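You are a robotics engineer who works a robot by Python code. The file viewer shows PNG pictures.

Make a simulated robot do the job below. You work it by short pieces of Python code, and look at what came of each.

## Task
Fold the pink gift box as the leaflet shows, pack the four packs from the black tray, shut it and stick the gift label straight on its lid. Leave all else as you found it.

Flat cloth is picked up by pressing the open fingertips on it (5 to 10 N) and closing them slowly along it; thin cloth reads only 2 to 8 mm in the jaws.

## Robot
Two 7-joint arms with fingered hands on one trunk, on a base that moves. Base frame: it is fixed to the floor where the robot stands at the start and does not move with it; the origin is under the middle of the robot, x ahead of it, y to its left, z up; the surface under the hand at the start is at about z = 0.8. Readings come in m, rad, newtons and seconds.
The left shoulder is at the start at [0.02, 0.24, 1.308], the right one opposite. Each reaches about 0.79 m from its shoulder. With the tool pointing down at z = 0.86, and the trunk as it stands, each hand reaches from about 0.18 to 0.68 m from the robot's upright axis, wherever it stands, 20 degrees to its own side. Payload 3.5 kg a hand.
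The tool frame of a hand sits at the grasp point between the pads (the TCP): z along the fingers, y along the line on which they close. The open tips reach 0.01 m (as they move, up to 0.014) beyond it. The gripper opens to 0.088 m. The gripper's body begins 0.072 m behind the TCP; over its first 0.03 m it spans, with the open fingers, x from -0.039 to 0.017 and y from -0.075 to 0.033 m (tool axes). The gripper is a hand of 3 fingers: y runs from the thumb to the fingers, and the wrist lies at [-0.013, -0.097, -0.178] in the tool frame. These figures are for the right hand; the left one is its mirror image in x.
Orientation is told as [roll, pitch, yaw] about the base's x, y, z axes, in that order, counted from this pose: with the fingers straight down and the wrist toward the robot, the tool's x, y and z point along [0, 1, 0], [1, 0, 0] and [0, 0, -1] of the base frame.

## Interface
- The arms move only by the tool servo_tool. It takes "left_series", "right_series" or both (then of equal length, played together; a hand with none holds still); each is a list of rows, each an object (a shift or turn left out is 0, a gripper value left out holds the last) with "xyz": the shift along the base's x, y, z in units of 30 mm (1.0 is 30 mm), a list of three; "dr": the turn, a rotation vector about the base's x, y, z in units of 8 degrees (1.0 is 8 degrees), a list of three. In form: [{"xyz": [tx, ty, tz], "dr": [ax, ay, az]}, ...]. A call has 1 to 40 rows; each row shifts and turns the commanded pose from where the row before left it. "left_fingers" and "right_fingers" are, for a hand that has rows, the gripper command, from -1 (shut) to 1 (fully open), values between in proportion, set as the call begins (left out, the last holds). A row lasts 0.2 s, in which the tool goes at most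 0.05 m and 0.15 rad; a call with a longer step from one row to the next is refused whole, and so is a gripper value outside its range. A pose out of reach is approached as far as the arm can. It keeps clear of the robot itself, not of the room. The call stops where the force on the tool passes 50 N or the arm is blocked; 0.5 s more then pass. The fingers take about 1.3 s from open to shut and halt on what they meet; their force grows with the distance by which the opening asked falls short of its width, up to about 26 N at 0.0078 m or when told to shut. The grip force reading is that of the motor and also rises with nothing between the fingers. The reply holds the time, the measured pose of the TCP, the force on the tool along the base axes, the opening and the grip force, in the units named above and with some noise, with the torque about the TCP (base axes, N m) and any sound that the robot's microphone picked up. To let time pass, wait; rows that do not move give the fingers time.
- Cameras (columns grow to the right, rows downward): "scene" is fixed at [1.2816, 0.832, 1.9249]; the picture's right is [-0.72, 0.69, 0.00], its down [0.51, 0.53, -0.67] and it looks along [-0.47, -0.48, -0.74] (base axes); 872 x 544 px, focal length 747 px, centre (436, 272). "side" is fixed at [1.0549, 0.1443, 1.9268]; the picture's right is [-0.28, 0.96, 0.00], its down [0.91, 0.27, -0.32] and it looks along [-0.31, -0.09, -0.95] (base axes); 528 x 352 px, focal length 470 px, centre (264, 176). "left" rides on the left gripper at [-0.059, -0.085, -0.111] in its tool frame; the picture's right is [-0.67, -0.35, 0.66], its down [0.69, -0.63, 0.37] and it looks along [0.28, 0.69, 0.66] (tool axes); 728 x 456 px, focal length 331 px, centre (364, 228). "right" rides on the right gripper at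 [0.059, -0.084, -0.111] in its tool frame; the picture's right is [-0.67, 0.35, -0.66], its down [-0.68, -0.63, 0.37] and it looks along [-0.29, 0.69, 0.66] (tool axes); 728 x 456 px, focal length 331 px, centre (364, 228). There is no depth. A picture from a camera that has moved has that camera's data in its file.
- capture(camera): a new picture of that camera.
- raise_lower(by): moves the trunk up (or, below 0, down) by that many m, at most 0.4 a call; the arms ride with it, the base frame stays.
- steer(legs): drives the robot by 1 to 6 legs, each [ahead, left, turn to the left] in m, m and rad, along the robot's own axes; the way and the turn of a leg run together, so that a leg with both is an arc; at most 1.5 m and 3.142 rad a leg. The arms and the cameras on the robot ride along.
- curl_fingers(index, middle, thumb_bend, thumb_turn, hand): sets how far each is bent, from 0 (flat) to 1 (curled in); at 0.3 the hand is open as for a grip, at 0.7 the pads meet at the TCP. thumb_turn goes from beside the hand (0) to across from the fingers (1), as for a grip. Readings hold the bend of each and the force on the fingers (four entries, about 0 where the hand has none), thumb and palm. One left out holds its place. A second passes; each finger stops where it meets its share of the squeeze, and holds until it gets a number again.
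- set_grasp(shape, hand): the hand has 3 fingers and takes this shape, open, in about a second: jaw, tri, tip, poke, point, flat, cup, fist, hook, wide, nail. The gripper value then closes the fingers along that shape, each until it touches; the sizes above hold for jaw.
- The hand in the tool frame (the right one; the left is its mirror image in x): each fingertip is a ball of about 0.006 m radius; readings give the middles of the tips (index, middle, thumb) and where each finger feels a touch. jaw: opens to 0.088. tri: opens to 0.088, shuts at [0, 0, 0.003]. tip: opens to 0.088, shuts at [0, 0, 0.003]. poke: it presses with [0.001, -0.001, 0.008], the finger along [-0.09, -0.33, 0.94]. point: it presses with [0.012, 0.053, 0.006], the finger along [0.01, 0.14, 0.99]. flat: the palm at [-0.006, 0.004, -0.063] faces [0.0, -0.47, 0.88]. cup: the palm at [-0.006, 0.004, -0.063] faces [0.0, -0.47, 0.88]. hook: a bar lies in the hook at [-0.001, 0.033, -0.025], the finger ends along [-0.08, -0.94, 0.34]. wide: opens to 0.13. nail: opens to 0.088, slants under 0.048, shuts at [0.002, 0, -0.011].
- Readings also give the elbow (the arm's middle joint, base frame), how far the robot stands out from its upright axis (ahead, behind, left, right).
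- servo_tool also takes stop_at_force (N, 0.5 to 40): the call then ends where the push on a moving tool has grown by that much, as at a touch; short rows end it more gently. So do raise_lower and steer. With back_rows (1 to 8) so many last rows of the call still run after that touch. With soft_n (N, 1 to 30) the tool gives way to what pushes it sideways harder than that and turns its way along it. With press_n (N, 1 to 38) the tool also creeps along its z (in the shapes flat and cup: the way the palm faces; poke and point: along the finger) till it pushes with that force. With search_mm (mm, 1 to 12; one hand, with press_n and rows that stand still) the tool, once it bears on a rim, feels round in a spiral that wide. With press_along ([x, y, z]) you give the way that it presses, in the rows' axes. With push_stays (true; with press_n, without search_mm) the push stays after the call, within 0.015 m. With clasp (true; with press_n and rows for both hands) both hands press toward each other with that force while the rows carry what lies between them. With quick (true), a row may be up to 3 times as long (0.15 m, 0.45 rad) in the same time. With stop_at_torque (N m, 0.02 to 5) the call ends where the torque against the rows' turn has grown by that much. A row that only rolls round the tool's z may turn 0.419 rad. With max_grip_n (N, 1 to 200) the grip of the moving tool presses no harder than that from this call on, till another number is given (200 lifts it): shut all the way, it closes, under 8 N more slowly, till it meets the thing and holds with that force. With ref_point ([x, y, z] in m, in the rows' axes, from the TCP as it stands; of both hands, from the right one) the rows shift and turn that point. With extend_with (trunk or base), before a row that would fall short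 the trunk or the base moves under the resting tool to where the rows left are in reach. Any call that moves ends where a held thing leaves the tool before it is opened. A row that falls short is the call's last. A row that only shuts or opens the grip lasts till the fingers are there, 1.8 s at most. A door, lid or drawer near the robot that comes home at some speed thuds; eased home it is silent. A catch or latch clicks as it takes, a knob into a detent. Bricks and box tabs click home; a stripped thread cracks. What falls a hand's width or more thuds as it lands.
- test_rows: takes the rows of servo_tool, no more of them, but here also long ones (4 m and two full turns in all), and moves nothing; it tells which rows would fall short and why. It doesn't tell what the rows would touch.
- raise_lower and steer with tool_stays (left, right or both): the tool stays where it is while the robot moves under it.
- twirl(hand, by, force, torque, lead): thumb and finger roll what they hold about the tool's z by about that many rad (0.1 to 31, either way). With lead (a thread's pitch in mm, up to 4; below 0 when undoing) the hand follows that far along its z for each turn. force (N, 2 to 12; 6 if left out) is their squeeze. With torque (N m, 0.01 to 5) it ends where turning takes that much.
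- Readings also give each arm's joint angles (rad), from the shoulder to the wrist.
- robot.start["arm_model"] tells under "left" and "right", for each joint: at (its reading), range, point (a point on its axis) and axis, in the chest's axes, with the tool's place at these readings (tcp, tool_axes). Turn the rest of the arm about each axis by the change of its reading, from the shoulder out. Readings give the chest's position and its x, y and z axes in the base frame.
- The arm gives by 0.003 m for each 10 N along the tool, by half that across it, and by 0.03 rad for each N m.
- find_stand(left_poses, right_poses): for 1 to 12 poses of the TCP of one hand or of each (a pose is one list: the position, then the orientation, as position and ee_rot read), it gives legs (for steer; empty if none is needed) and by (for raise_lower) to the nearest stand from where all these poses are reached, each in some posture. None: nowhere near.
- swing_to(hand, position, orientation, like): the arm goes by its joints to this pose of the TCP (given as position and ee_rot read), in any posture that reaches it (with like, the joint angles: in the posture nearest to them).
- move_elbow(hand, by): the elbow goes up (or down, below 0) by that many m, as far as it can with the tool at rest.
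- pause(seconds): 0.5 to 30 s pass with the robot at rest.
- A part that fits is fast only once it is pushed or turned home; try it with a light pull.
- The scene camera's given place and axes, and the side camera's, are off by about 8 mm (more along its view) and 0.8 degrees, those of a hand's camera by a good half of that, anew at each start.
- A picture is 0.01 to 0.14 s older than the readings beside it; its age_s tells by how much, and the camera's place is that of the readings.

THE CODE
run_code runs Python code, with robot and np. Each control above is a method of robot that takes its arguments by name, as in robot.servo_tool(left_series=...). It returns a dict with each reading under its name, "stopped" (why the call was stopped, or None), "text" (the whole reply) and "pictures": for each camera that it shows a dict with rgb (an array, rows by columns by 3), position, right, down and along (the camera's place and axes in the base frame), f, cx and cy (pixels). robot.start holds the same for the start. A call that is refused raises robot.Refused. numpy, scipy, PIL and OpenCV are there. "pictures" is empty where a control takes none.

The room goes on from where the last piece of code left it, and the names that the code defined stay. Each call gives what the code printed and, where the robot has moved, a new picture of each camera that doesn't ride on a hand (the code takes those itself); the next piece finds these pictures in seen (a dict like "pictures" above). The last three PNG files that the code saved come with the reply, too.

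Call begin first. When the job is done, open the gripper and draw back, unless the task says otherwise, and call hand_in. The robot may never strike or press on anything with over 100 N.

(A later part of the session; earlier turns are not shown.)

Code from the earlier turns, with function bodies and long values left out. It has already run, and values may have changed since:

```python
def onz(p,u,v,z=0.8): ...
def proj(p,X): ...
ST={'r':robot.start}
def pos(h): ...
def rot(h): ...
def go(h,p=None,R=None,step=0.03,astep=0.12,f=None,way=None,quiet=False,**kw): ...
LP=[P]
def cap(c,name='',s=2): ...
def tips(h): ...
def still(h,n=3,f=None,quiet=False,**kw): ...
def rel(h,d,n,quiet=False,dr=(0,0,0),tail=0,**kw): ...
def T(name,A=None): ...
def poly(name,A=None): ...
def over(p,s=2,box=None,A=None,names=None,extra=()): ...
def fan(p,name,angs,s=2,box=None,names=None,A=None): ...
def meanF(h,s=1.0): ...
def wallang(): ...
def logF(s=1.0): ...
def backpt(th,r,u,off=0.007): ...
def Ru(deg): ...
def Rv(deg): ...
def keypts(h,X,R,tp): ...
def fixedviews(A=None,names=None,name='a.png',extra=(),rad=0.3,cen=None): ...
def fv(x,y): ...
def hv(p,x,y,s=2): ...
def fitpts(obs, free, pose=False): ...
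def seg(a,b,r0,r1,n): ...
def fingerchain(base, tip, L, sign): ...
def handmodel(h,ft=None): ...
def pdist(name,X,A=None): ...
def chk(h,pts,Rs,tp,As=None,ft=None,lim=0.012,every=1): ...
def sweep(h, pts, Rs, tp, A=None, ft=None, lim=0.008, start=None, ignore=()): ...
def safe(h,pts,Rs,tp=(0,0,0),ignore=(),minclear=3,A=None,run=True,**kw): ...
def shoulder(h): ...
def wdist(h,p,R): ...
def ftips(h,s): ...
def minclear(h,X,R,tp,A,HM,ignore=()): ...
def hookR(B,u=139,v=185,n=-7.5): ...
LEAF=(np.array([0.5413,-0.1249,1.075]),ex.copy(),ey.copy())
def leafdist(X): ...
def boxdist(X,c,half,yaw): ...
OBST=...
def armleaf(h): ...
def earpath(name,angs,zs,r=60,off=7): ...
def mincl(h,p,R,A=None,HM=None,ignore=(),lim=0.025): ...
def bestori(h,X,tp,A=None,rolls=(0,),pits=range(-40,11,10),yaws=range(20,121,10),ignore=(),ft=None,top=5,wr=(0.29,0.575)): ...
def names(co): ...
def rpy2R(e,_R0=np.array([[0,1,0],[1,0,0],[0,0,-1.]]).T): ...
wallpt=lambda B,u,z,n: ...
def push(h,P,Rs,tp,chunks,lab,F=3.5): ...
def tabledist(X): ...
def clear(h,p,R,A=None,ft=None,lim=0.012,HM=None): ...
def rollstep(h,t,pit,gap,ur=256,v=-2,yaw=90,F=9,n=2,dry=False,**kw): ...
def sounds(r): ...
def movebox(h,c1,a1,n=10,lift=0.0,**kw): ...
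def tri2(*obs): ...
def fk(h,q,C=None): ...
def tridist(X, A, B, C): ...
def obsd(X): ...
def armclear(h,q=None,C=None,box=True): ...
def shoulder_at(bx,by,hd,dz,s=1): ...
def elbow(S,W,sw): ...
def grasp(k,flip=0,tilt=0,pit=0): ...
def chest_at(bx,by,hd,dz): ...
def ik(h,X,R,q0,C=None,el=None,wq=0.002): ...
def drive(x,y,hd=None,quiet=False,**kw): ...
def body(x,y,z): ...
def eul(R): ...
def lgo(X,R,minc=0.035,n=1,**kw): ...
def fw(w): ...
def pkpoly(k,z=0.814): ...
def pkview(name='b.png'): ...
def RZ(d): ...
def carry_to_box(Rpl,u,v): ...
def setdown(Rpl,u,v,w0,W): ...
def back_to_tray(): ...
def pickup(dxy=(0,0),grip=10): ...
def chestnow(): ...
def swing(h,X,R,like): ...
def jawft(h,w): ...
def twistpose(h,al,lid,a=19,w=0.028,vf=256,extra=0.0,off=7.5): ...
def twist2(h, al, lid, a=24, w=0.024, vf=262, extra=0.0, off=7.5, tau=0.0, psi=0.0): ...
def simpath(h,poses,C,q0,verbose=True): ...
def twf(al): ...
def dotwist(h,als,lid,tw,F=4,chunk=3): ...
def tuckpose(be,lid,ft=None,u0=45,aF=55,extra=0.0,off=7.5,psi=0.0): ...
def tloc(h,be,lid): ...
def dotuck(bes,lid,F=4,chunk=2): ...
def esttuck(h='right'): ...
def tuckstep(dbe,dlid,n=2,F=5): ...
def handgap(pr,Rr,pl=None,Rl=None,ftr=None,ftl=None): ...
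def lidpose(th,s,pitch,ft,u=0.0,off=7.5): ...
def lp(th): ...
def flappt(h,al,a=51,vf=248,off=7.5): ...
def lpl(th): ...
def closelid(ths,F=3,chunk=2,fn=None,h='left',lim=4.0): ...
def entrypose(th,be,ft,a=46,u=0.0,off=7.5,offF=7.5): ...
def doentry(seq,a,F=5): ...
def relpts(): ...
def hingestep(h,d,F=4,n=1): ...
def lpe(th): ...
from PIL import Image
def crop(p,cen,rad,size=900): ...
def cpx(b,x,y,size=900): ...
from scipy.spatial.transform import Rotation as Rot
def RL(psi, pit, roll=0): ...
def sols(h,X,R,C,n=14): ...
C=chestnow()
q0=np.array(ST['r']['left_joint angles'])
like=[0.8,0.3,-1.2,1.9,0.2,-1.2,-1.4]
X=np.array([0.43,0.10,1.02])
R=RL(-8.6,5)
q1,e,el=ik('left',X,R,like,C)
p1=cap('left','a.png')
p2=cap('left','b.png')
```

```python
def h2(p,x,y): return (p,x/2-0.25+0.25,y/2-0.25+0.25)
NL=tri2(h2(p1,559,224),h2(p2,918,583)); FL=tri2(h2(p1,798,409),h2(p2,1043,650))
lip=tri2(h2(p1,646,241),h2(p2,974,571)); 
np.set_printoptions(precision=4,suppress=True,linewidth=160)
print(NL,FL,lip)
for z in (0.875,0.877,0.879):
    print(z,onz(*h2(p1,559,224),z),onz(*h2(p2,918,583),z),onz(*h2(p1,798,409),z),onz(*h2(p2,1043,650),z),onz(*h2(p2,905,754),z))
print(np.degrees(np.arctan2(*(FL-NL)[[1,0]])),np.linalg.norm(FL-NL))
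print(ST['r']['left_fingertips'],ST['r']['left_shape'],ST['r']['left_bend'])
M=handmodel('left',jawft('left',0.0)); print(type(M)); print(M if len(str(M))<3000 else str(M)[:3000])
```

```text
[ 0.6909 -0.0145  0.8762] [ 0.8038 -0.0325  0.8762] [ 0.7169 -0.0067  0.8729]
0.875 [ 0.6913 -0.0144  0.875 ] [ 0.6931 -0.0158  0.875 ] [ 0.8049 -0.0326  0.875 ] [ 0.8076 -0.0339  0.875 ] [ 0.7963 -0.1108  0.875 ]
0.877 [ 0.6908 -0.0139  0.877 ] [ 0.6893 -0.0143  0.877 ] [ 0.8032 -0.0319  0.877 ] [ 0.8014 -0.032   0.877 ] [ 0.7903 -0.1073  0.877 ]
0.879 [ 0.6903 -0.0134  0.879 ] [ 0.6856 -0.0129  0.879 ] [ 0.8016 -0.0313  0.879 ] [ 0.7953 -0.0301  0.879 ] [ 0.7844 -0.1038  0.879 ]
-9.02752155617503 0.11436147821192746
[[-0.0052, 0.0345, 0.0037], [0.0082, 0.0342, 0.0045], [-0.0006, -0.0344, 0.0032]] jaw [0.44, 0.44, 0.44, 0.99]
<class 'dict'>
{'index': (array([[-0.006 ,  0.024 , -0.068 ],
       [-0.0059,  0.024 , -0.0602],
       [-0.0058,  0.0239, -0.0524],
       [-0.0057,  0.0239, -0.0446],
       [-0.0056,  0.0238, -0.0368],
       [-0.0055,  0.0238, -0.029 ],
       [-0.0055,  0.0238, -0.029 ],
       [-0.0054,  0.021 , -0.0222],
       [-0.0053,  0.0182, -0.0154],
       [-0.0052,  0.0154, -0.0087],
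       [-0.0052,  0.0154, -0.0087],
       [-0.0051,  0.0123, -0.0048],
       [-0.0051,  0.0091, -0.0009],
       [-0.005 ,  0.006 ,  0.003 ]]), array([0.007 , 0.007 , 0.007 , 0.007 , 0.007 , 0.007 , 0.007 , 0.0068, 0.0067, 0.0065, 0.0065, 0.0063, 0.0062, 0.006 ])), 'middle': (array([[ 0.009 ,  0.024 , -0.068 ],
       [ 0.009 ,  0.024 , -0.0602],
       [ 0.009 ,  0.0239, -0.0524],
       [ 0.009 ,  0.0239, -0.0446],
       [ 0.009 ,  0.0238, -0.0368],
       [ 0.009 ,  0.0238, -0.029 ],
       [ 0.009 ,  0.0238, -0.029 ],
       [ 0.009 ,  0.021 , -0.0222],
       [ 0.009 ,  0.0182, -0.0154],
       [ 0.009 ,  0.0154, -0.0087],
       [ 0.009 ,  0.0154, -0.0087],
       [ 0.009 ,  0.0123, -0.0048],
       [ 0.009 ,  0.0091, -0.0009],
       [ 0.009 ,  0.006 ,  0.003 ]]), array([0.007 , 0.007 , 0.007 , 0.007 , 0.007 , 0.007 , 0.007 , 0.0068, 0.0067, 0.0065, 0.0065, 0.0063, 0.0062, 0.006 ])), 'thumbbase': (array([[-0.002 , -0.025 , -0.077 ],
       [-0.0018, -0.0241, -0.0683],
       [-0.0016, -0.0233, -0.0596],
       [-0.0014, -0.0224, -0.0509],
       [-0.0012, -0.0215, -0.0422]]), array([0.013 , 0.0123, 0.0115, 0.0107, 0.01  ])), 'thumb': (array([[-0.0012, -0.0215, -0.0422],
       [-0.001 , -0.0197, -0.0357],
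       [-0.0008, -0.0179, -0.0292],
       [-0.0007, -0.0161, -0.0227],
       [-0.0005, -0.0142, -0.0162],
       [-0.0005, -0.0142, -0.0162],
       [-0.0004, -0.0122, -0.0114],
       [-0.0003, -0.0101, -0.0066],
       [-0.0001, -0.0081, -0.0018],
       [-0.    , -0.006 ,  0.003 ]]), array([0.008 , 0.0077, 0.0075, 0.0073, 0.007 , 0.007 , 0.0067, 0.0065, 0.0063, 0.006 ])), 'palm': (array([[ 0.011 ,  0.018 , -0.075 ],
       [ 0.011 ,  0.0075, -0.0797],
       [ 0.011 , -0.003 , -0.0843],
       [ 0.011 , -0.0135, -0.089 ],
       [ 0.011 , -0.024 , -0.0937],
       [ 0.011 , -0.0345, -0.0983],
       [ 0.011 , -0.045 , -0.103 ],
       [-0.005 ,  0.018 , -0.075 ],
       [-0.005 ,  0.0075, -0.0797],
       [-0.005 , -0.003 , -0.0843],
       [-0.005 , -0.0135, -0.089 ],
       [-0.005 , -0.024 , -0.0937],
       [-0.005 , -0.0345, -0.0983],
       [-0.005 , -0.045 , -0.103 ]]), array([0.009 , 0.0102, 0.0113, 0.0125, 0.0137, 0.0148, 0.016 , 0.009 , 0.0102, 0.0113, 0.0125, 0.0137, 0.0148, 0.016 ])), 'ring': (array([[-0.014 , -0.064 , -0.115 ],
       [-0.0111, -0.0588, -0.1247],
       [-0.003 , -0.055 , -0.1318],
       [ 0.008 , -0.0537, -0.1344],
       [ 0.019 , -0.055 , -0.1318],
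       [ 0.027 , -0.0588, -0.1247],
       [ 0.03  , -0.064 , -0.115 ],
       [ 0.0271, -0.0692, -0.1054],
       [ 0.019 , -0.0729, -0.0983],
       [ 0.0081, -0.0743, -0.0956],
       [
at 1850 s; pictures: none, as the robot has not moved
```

```python
psi=-9.0
LZ=np.array([np.cos(np.radians(psi)),np.sin(np.radians(psi)),0]); LX=np.array([np.sin(np.radians(psi)),-np.cos(np.radians(psi)),0])
NC=NL+LX*0.0382
GP=NC+LZ*0.0075; GP[2]=0.8762
print(GP)
Rg=RL(psi,0)
go('left',GP-LZ*0.035,Rg,f=fw(0.027))
still('left',3)
print(tips('left'))
p3=cap('left','a.png')
go('left',GP,Rg,step=0.006,stop_at_force=3)
still('left',2); go('left',GP,Rg,step=0.006)
print(tips('left'))
p4=cap('left','b.png')
```

```text
[ 0.6923 -0.0534  0.8762]
left p [ 0.6587 -0.0483  0.8737] e [-170.9   89.8    0.5] F [-0.6, 0.8, -0.6] w 0.0278 ff [0.0, 0.0, 0.1, 0.0, 0.0, 0.0]
  >> stops so far: 1, the hardest at 52 N
t 1851.3 stopped None
left p [ 0.6587 -0.0484  0.8751] e [-168.7   89.8    2.5] F [0.0, 0.0, 0.8] w 0.0278 ff [0.1, 0.0, 0.0, 0.0, 0.0, 0.0]
  >> left_mean force: [-0.1, -0.13, 0.08]
  >> right_mean force: [-0.06, 0.22, -0.07]
  >> stops so far: 1, the hardest at 52 N
t 1852.7 stopped None
[[ 0.6627 -0.0439  0.8561]
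 [ 0.661  -0.0582  0.8547]
 [ 0.66   -0.0488  0.8947]]
left p [ 0.6935 -0.0517  0.8751] e [  49.8   89.7 -139.3] F [-0.7, -0.2, 0.0] w 0.0279 ff [0.0, 0.1, 0.0, 0.0, 0.1, 0.1]
  >> stops so far: 1, the hardest at 52 N
t 1854.6 stopped None
left p [ 0.6934 -0.0518  0.8752] e [  50.8   89.8 -138.4] F [0.0, -0.2, -0.5] w 0.0279 ff [0.0, 0.0, 0.1, 0.0, 0.0, 0.1]
  >> left_mean force: [0.16, -0.36, -0.35]
  >> right_mean force: [0.01, 0.0, 0.12]
  >> stops so far: 1, the hardest at 52 N
t 1855.0 stopped None
left p [ 0.6897 -0.053   0.8741] e [  54.1   89.8 -135. ] F [0.1, 0.7, 0.3] w 0.0279 ff [0.0, 0.0, 0.0, 0.0, 0.0, 0.0]
  >> stops so far: 1, the hardest at 52 N
t 1855.5 stopped None
[[ 0.6936 -0.0486  0.8551]
 [ 0.6918 -0.0628  0.8537]
 [ 0.6911 -0.0534  0.8937]]
at 1856 s; pictures: scene, side, a.png, b.png
```

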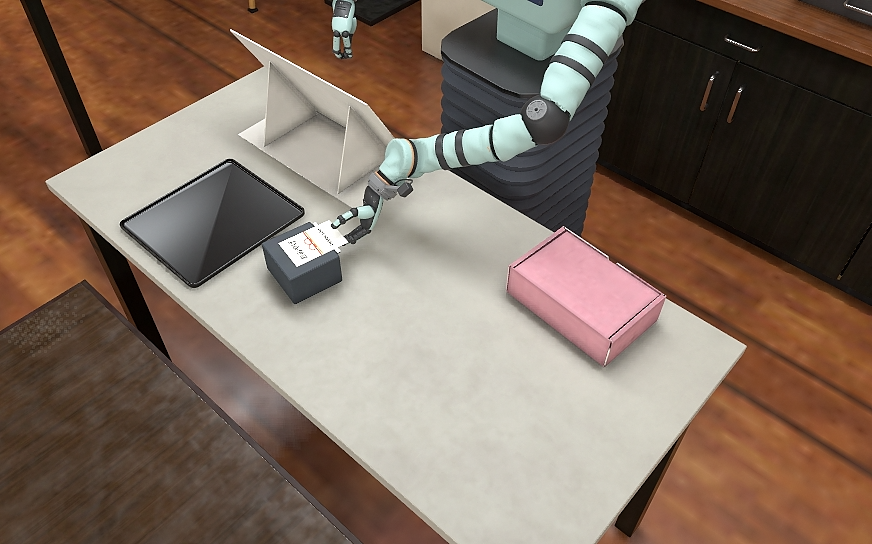

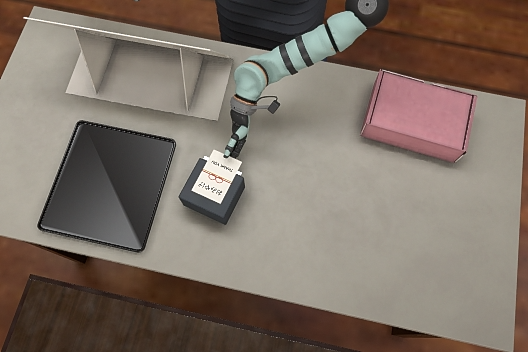

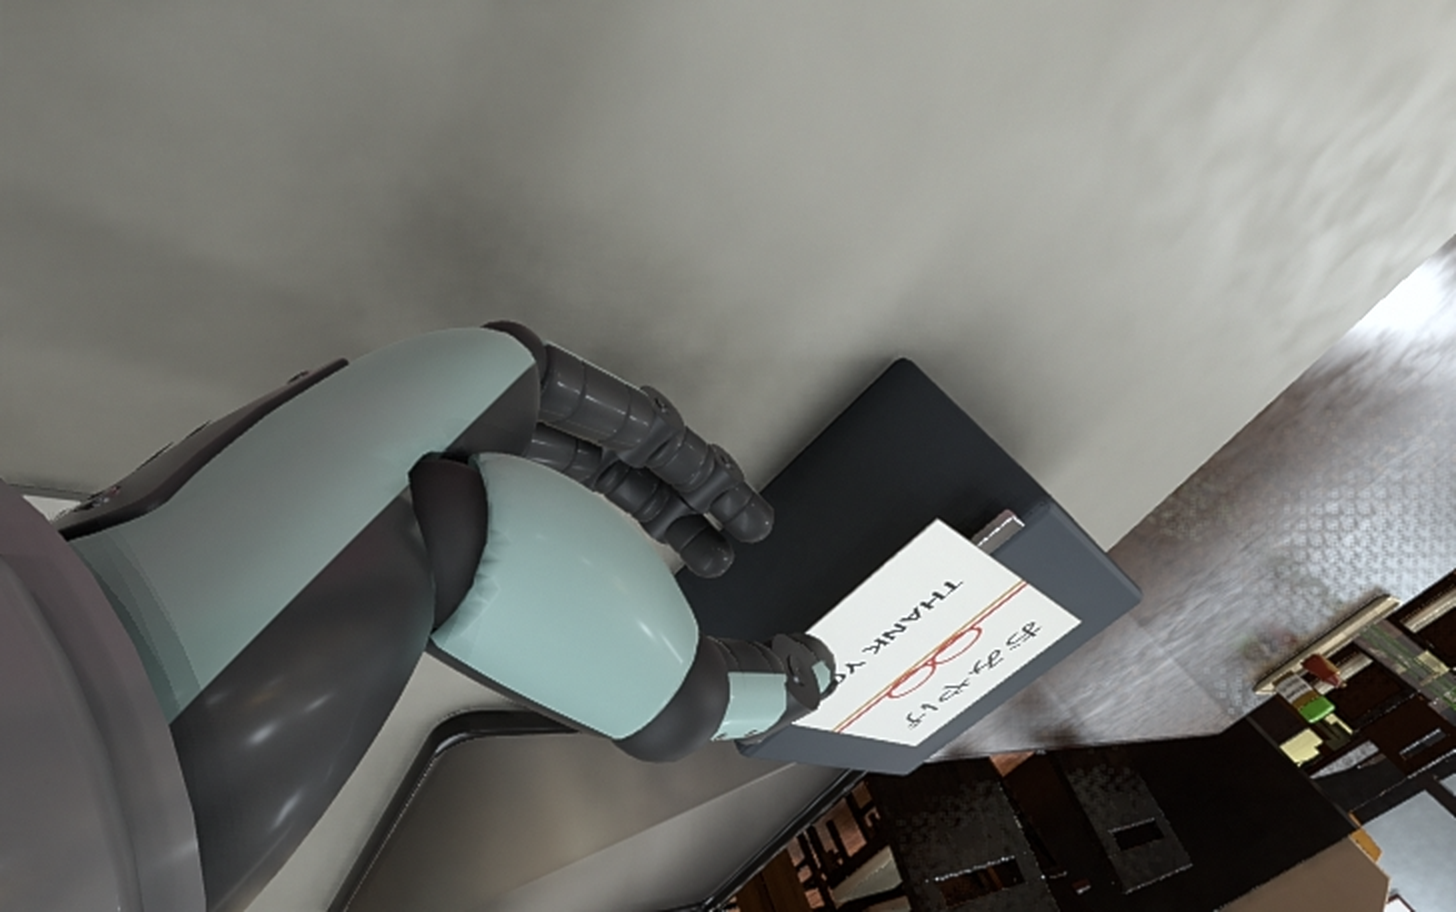

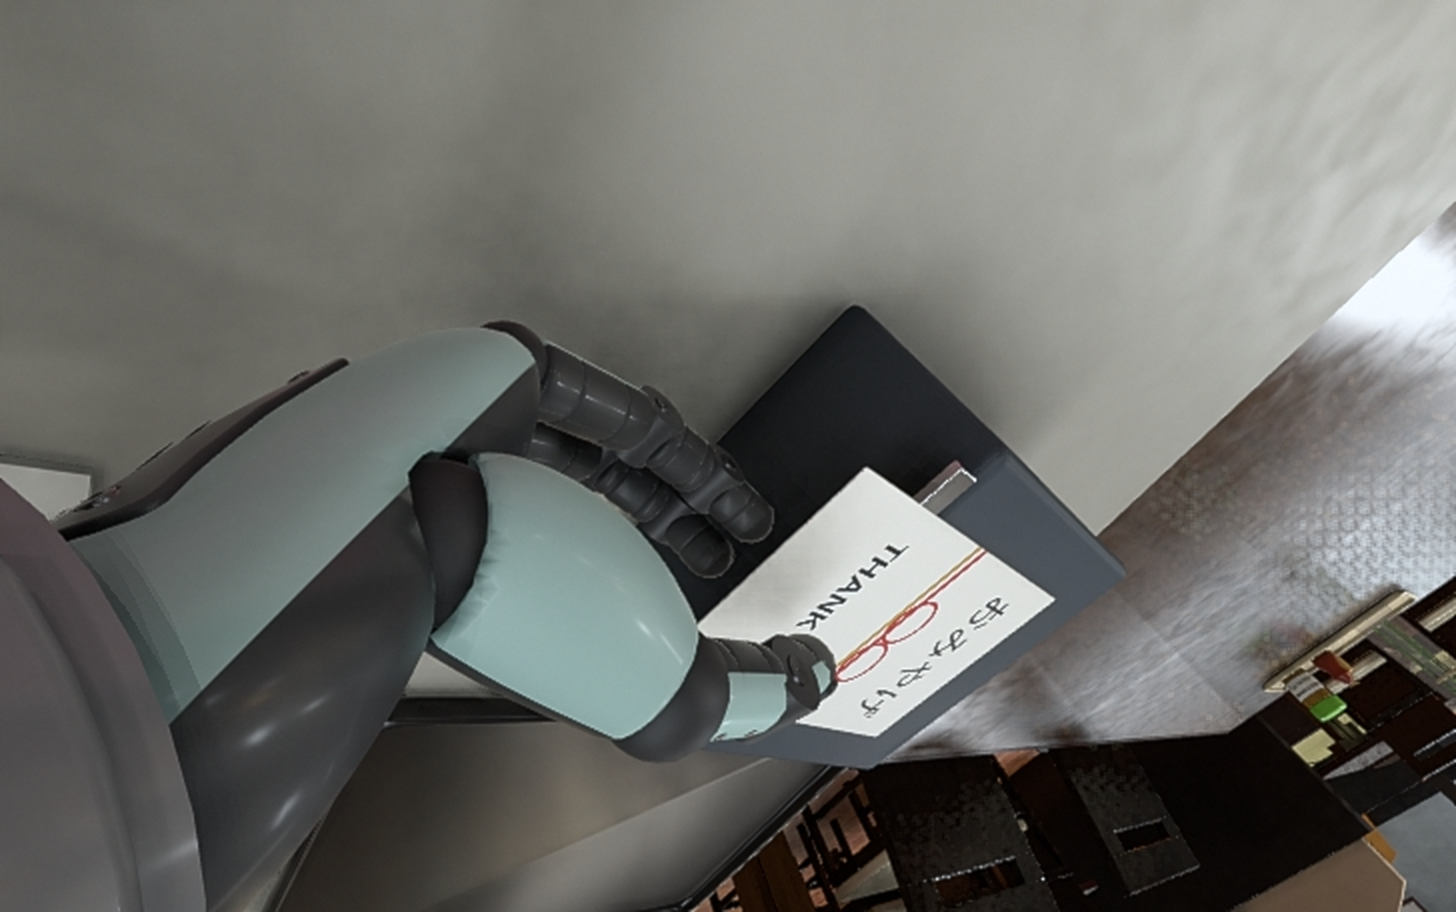

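```python
from scipy.optimize import least_squares
LW,LL=0.0765,0.1145
LC={'NL':(-LW/2,0),'NR':(LW/2,0),'FL':(-LW/2,LL),'FR':(LW/2,LL)}
def labfit(p,obs,h='left',x0=None,level=False,TP=None):
    # label pose in tool frame: origin = middle of near edge; x right, z along, y down
    P0,Rt=(pos(h),rot(h)) if TP is None else TP
    def pts(x):
        Rl=Rot.from_rotvec(x[3:]).as_matrix()
        return {k:x[:3]+Rl@np.array([v[0],0,v[1]]) for k,v in LC.items()}
    def res(x):
        q=pts(x); r=[]
        for k,o in obs.items():
            r+=list(np.array(proj(p,P0+Rt@q[k]))-np.array(o)/2)
        r+=list(x[3:]*(300 if level else 1.0))[0::2]
        return r
    s=least_squares(res,np.zeros(6) if x0 is None else x0)
    return s.x,np.abs(s.fun).max(),pts(s.x)
for lv in (True,False):
    x,e,q=labfit(p4,{'NL':(866,467),'FL':(1055,600),'FR':(873,737)},level=lv); print(x[:3]*1000,np.degrees(x[3:]),e)
print(tri2(h2(p1,559,224),h2(p2,918,583),h2(p3,937,518),h2(p4,866,467)),tri2(h2(p1,798,409),h2(p2,1043,650),h2(p3,1081,622),h2(p4,1055,600)))
for p,o in ((p1,(559,224)),(p2,(918,583)),(p3,(937,518)),(p4,(866,467))): print(onz(*h2(p,*o),0.8762))
```

```text
[-0.5051 -2.9855 -8.8317] [0.0089 0.0138 0.0469] 0.5712569656554365
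[-0.4493 -2.4367 -8.6707] [0.2503 0.0063 0.6455] 0.011265295122951968
[ 0.691  -0.0145  0.8748] [ 0.8042 -0.0325  0.8758]
[ 0.691  -0.0141  0.8762]
[ 0.6908 -0.0149  0.8762]
[ 0.6875 -0.0131  0.8762]
[ 0.6881 -0.0137  0.8762]
at 1856 s; pictures: none, as the robot has not moved
```

```python
rel('left',np.array([0,0,0.0025]),2)
r=still('left',5,f=fw(0.010))
print(r['left_fingertips'])
p=cap('left','a.png')
r=still('left',8,f=-1,max_grip_n=10)
print(r['left_fingertips'],r['left_gripper_force'],r['left_ft_torque'])
p=cap('left','b.png')
```

```text
left p [ 0.6903 -0.0535  0.8778] e [  50.5   89.6 -138.8] F [-0.3, 0.1, 0.0] w 0.0279 ff [0.1, 0.0, 0.1, 0.1, 0.0, 0.0]
  >> stops so far: 1, the hardest at 52 N
t 1856.3 stopped None
   tips [[413.1, 269.4, 58.8], [427.3, 267.9, 57.4], [417.8, 267.1, 97.4]]
left p [ 0.6903 -0.0535  0.8778] e [  51.1   89.7 -138.1] F [-0.3, -0.2, 0.1] w 0.0111 ff [0.1, 0.0, 0.0, 0.0, 0.1, 0.1]
  >> left_mean force: [-0.14, -0.09, 0.01]
  >> right_mean force: [0.01, -0.01, -0.01]
  >> stops so far: 1, the hardest at 52 N
t 1858.5 stopped None
[[-0.0053, 0.0113, 0.003], [0.0091, 0.0109, 0.0029], [0.0009, -0.0116, 0.0017]]
left p [ 0.6903 -0.0535  0.8778] e [  51.1   89.7 -138.1] F [-0.5, -0.1, 0.0] w 0.0001 ff [5.1, 3.4, 0.0, 0.1, 8.5, 0.0]
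  >> left_mean force: [0.01, 0.04, -0.19]
  >> left_touch: [[-0.005, 0.0018, 0.0032], [0.008, -0.0003, 0.0032], [-0.0003, -0.0004, 0.0014]]
  >> right_mean force: [-0.05, -0.04, 0.15]
  >> stops so far: 1, the hardest at 52 N
t 1860.7 stopped None
[[-0.0052, 0.0038, 0.0025], [0.0079, 0.0038, 0.0025], [-0.0001, -0.0035, 0.0023]] 10.2 [-0.02, 0.0, 0.01]
at 1861 s; pictures: scene, side, a.png, b.png
```

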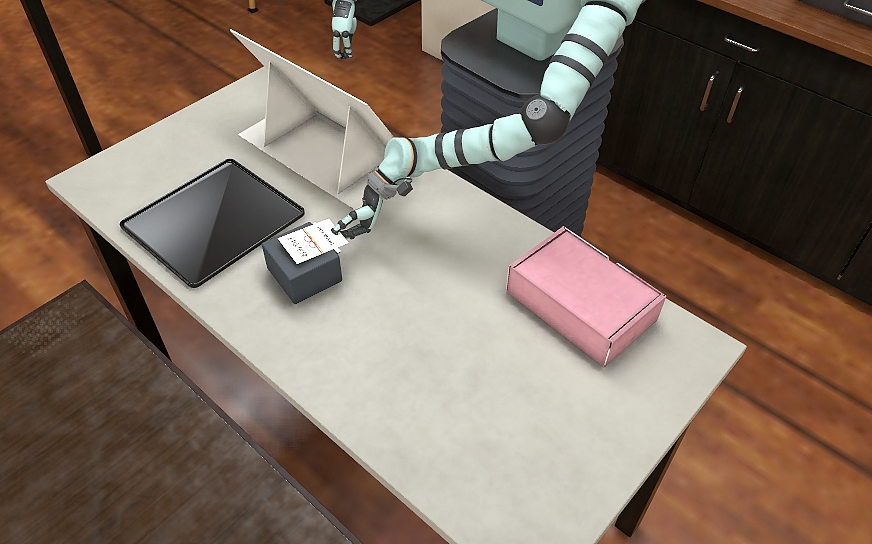

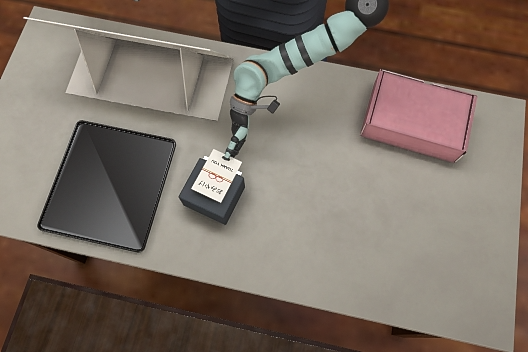

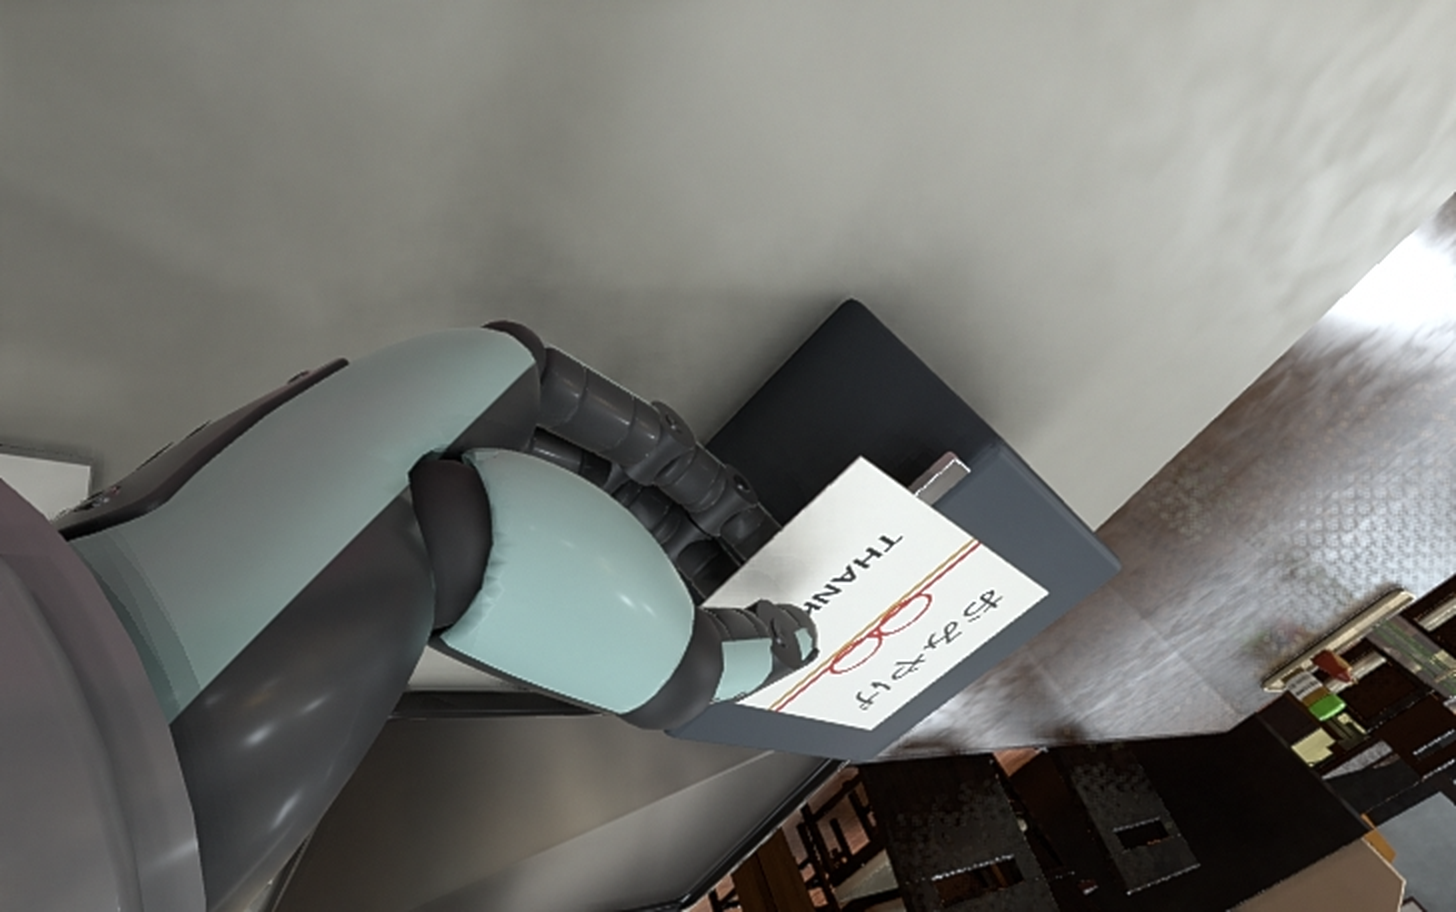

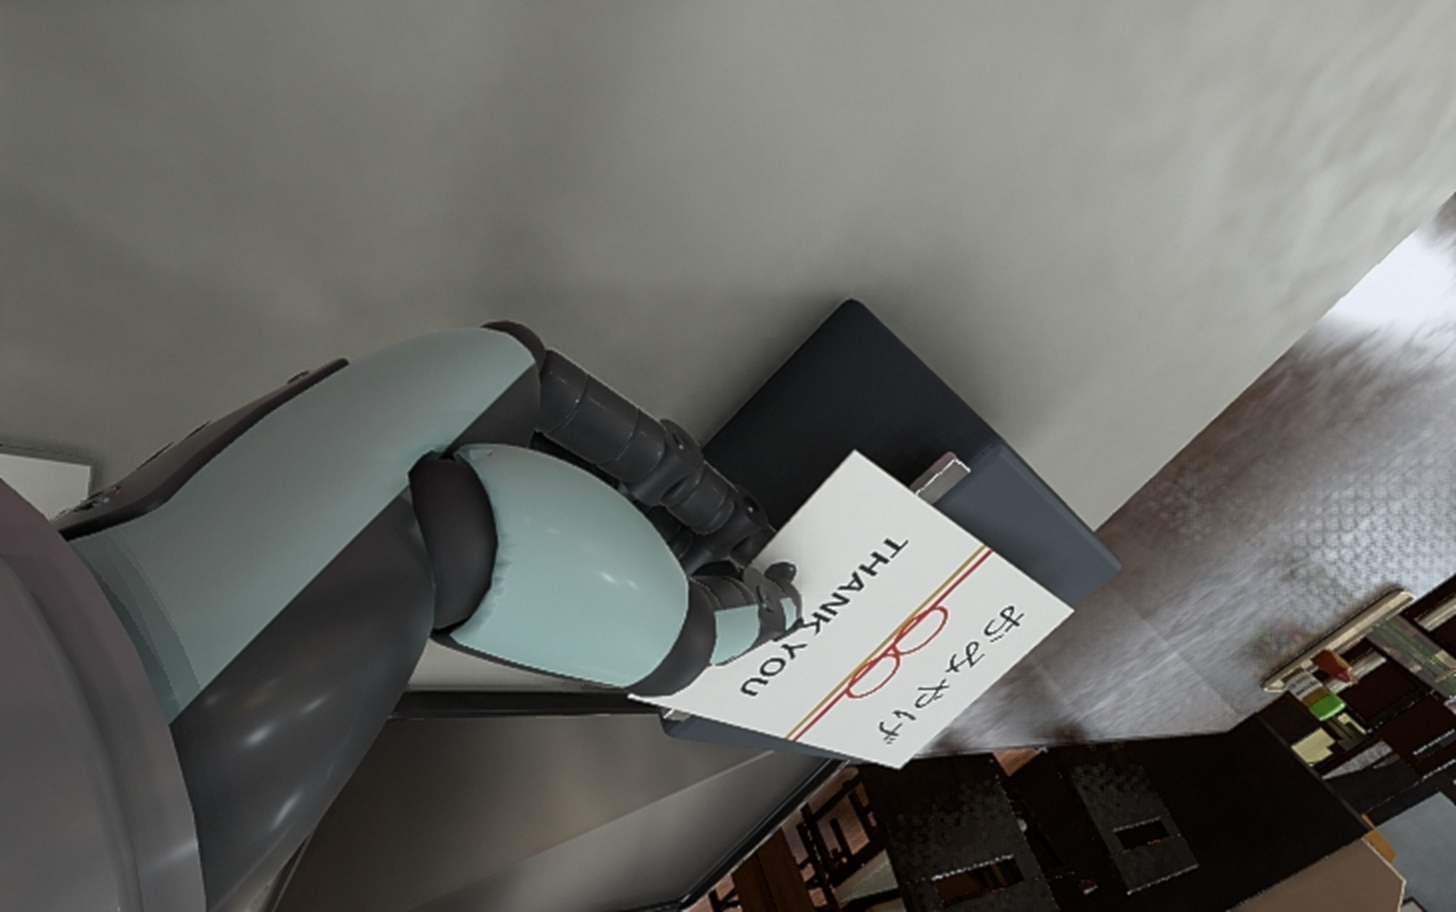

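```python
x,e,q=labfit(p,{'NL':(855,450),'FL':(1074,610),'FR':(901,768),'NR':(628,698)}); print(x[:3]*1000,np.degrees(x[3:]),e)
r=rel('left',np.array([0,0,0.012])-LZ*0.004,6,stop_at_force=3,tail=0)
p=cap('left','a.png')
if r['stopped'] is None:
    r=rel('left',np.array([0,0,0.06])-LZ*0.02,8,stop_at_force=3)
    p=cap('left','b.png')
print(r['left_fingertips'])
```

```text
[-0.793   1.4099 -6.2598] [ 5.9759 -1.0197 -4.769 ] 0.433668669795793
left p [ 0.6872 -0.0543  0.8895] e [-87.9  89.7  83.1] F [-0.6, 0.1, -0.2] w 0.0001 ff [5.2, 3.8, 0.0, 0.1, 8.9, 0.0]
  >> left_touch: [[-0.0053, 0.0006, 0.0011], [0.0079, -0.0008, 0.0036], [0.0004, -0.0002, 0.0017]]
  >> stops so far: 1, the hardest at 52 N
t 1862.2 stopped None
   tips [[413.5, 265.7, 85.7], [426.5, 263.9, 86.9], [418.6, 264.8, 93.0]]
left p [ 0.6664 -0.0491  0.9512] e [-88.4  89.9  82.6] F [-0.2, -0.6, -0.5] w 0.0001 ff [5.1, 4.0, 0.0, 0.0, 8.9, 0.1]
  >> left_touch: [[-0.0049, 0.0014, 0.0018], [0.0088, -0.0012, 0.0031], [0.0006, 0.0002, 0.0023]]
  >> stops so far: 1, the hardest at 52 N
t 1865.2 stopped None
   tips [[408.8, 244.8, 147.4], [421.7, 242.9, 148.6], [413.8, 243.9, 154.7]]
[[-0.0052, 0.0038, 0.0025], [0.0079, 0.0026, 0.0024], [-0.0001, -0.0035, 0.0023]]
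at 1865 s; pictures: scene, side, a.png, b.png
```

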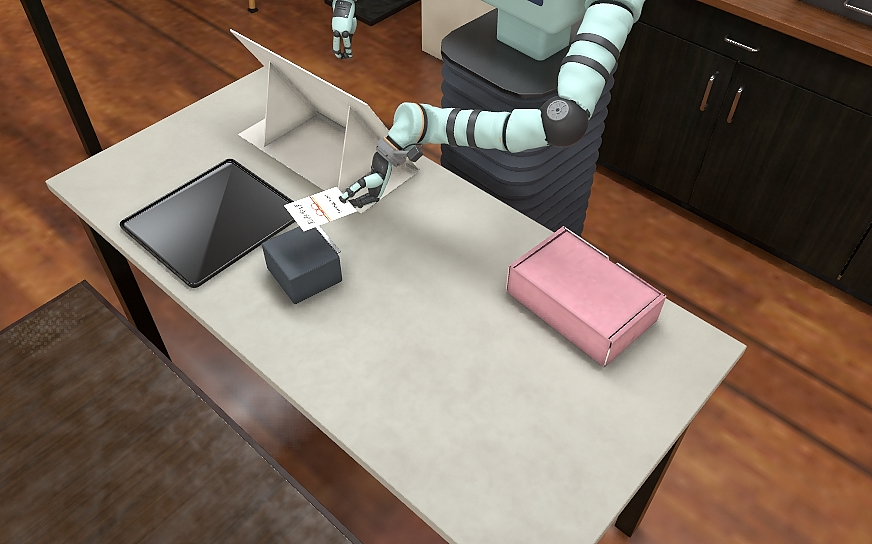

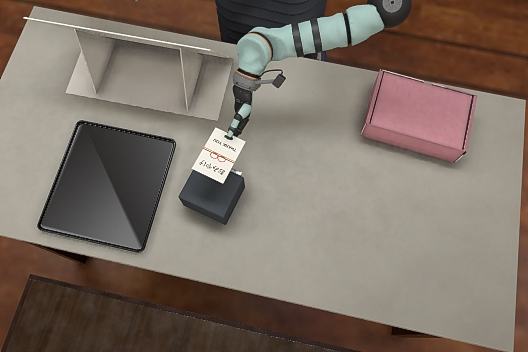

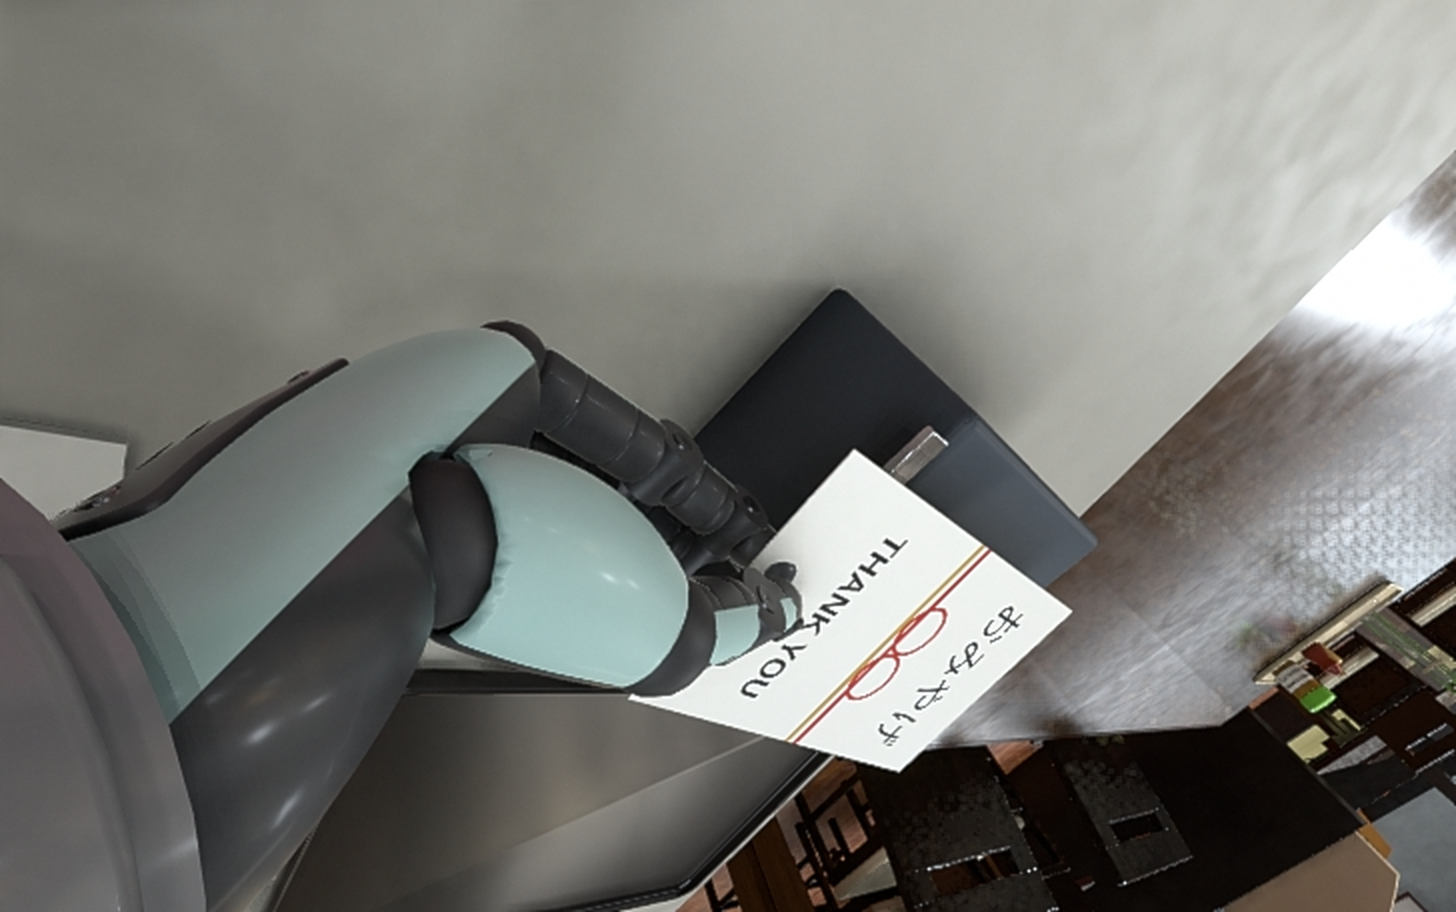

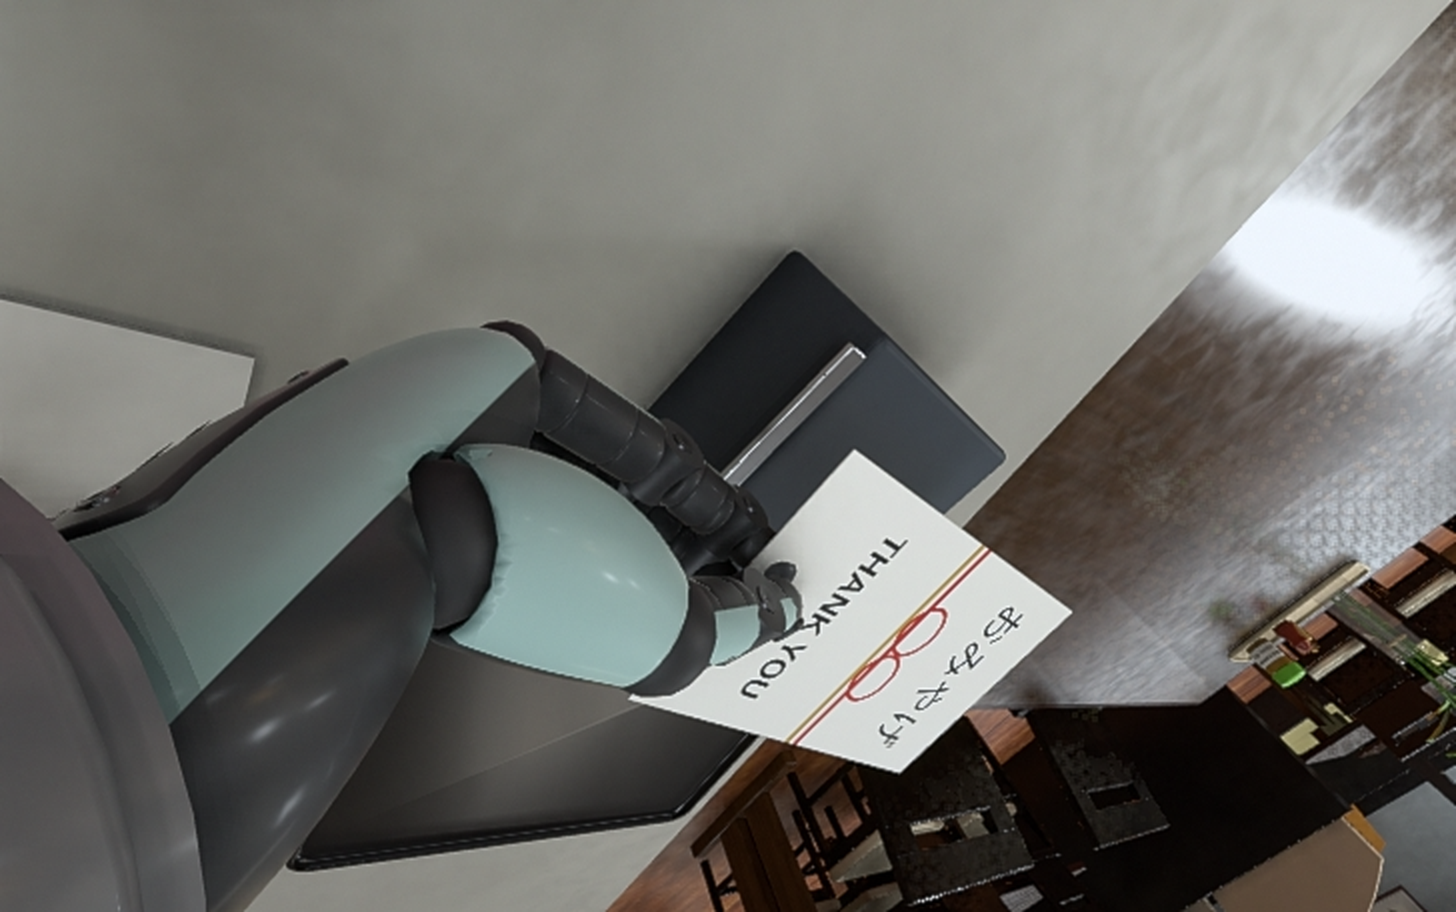

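```python
pl=p
cands=[]
def scan(name,v,d=0):
    if isinstance(v,dict) and 'rgb' in v and 'position' in v: cands.append((name,v))
    elif d<2 and isinstance(v,dict):
        for k,x in list(v.items()): scan(f'{name}[{k!r}]',x,d+1)
    elif d<2 and isinstance(v,(list,tuple)) and len(v)<60:
        for k,x in enumerate(v): scan(f'{name}[{k}]',x,d+1)
for k,v in list(globals().items()):
    if k not in('cands','__builtins__'): scan(k,v)
o,e1,e2=LEAF
for n,v in cands:
    if np.asarray(v['rgb']).shape[1]==728:
        print(n,np.array(v['position']),np.array(v['along']))
import os; print(os.listdir('.'))
```

```text
p [0.565  0.0262 1.0302] [ 0.6142 -0.3759 -0.6939]
S0['right'] [ 0.3127 -0.0258  1.1182] [ 0.6938 -0.2865 -0.6607]
S0['left'] [0.2919 0.1535 1.195 ] [ 0.6945  0.2843 -0.661 ]
LP[0] [ 0.2098 -0.3008  1.0516] [ 0.8617 -0.462  -0.2103]
LP[1] [ 0.2289 -0.2515  1.0481] [ 0.9483 -0.2457 -0.2012]
LP[2] [ 0.25   -0.3971  1.0332] [ 0.8277 -0.492  -0.27  ]
PR [0.3106 0.0749 0.9189] [ 0.713  -0.2404 -0.6587]
PL [0.3516 0.5788 1.1215] [ 0.6994 -0.4439 -0.5601]
VIEWS[0] [0.2833 0.4318 1.1973] [ 0.6775  0.3221 -0.6612]
VIEWS[1] [0.3671 0.0807 1.131 ] [ 0.71   -0.2429 -0.661 ]
VIEWS[2] [0.3103 0.0703 1.0114] [ 0.7102 -0.2438 -0.6604]
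VIEWS[3] [0.3106 0.0749 0.9189] [ 0.713  -0.2404 -0.6587]
LV[0] [0.4388 0.3171 1.191 ] [ 0.5769  0.4786 -0.6619]
LV[1] [0.5491 0.3284 1.1595] [ 0.478   0.582  -0.6579]
LV[2] [0.3964 0.4381 1.0122] [ 0.5784  0.4785 -0.6607]
OBS[2][1] [0.2833 0.4318 1.1973] [ 0.6775  0.3221 -0.6612]
OBS[3][1] [0.4388 0.3171 1.191 ] [ 0.5769  0.4786 -0.6619]
OBS[4][1] [0.5491 0.3284 1.1595] [ 0.478   0.582  -0.6579]
OBS[5][1] [0.3964 0.4381 1.0122] [ 0.5784  0.4785 -0.6607]
OBS[6][1] [0.3671 0.0807 1.131 ] [ 0.71   -0.2429 -0.661 ]
OBS[7][1] [0.3103 0.0703 1.0114] [ 0.7102 -0.2438 -0.6604]
OBS[8][1] [0.3106 0.0749 0.9189] [ 0.713  -0.2404 -0.6587]
pR [0.4177 0.1009 1.0204] [-0.0306  0.7486 -0.6622]
pL [0.3587 0.3927 1.0237] [ 0.4355 -0.6639 -0.6079]
pR2 [0.3758 0.1851 0.9089] [ 0.1621  0.7499 -0.6413]
V1 [ 0.7838 -0.2769  1.2535] [ 0.2995 -0.685  -0.6641]
V2 [ 0.8069 -0.1947  1.105 ] [ 0.3176 -0.6721 -0.6689]
V3 [ 0.8292 -0.2003  1.0417] [-0.1007 -0.7406 -0.6643]
V4 [ 0.7073 -0.3058  1.0026] [ 0.087  -0.7415 -0.6654]
V5 [ 0.8369 -0.3435  0.9656] [ 0.2972 -0.7809 -0.5492]
V6 [ 0.8236 -0.3135  0.9462] [ 0.2202 -0.7642 -0.6062]
P2 [0.2514 0.3354 0.9376] [ 0.9362  0.2602 -0.2361]
p1 [0.6436 0.034  1.0749] [ 0.5535 -0.3655 -0.7483]
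p2 [0.5166 0.0545 0.9689] [ 0.6179 -0.3736 -0.6918]
p3 [0.5548 0.0267 0.9549] [ 0.6182 -0.3732 -0.6918]
p4 [0.5871 0.0225 0.9564] [ 0.61   -0.3814 -0.6947]
pl [0.565  0.0262 1.0302] [ 0.6142 -0.3759 -0.6939]
['now.json', '.link', 'r.png', '.new', 'a.png', 'v0.png', 'leaf1.png', '.mark', 'v1.png', 'c.png', '.shown', 'l.png', 'leaf0.png', 'printed.txt', 'left.png', 'pics', 'b.png', 'right.png']
at 1865 s; pictures: none, as the robot has not moved
```

```python
import cv2
def leafview(p,a0,a1,b0,b1,ppm):
    o,e1,e2=LEAF
    a=np.arange(a0,a1,1/ppm); b=np.arange(b0,b1,1/ppm)
    A,B=np.meshgrid(a,b); X=o+A[...,None]*e1+B[...,None]*e2-np.array(p['position'])
    d=X@np.array(p['along']); mx=p['cx']+p['f']*(X@np.array(p['right']))/d; my=p['cy']+p['f']*(X@np.array(p['down']))/d
    return Image.fromarray(cv2.remap(np.asarray(p['rgb']).astype(np.uint8),(mx-0.5).astype(np.float32),(my-0.5).astype(np.float32),cv2.INTER_CUBIC))
leafview(LP[0],-0.02,0.5,-0.02,0.33,3000).save('a.png')
leafview(LP[2],-0.02,0.5,-0.02,0.33,3000).save('b.png')
```

```text
at 1865 s; pictures: a.png, b.png
```

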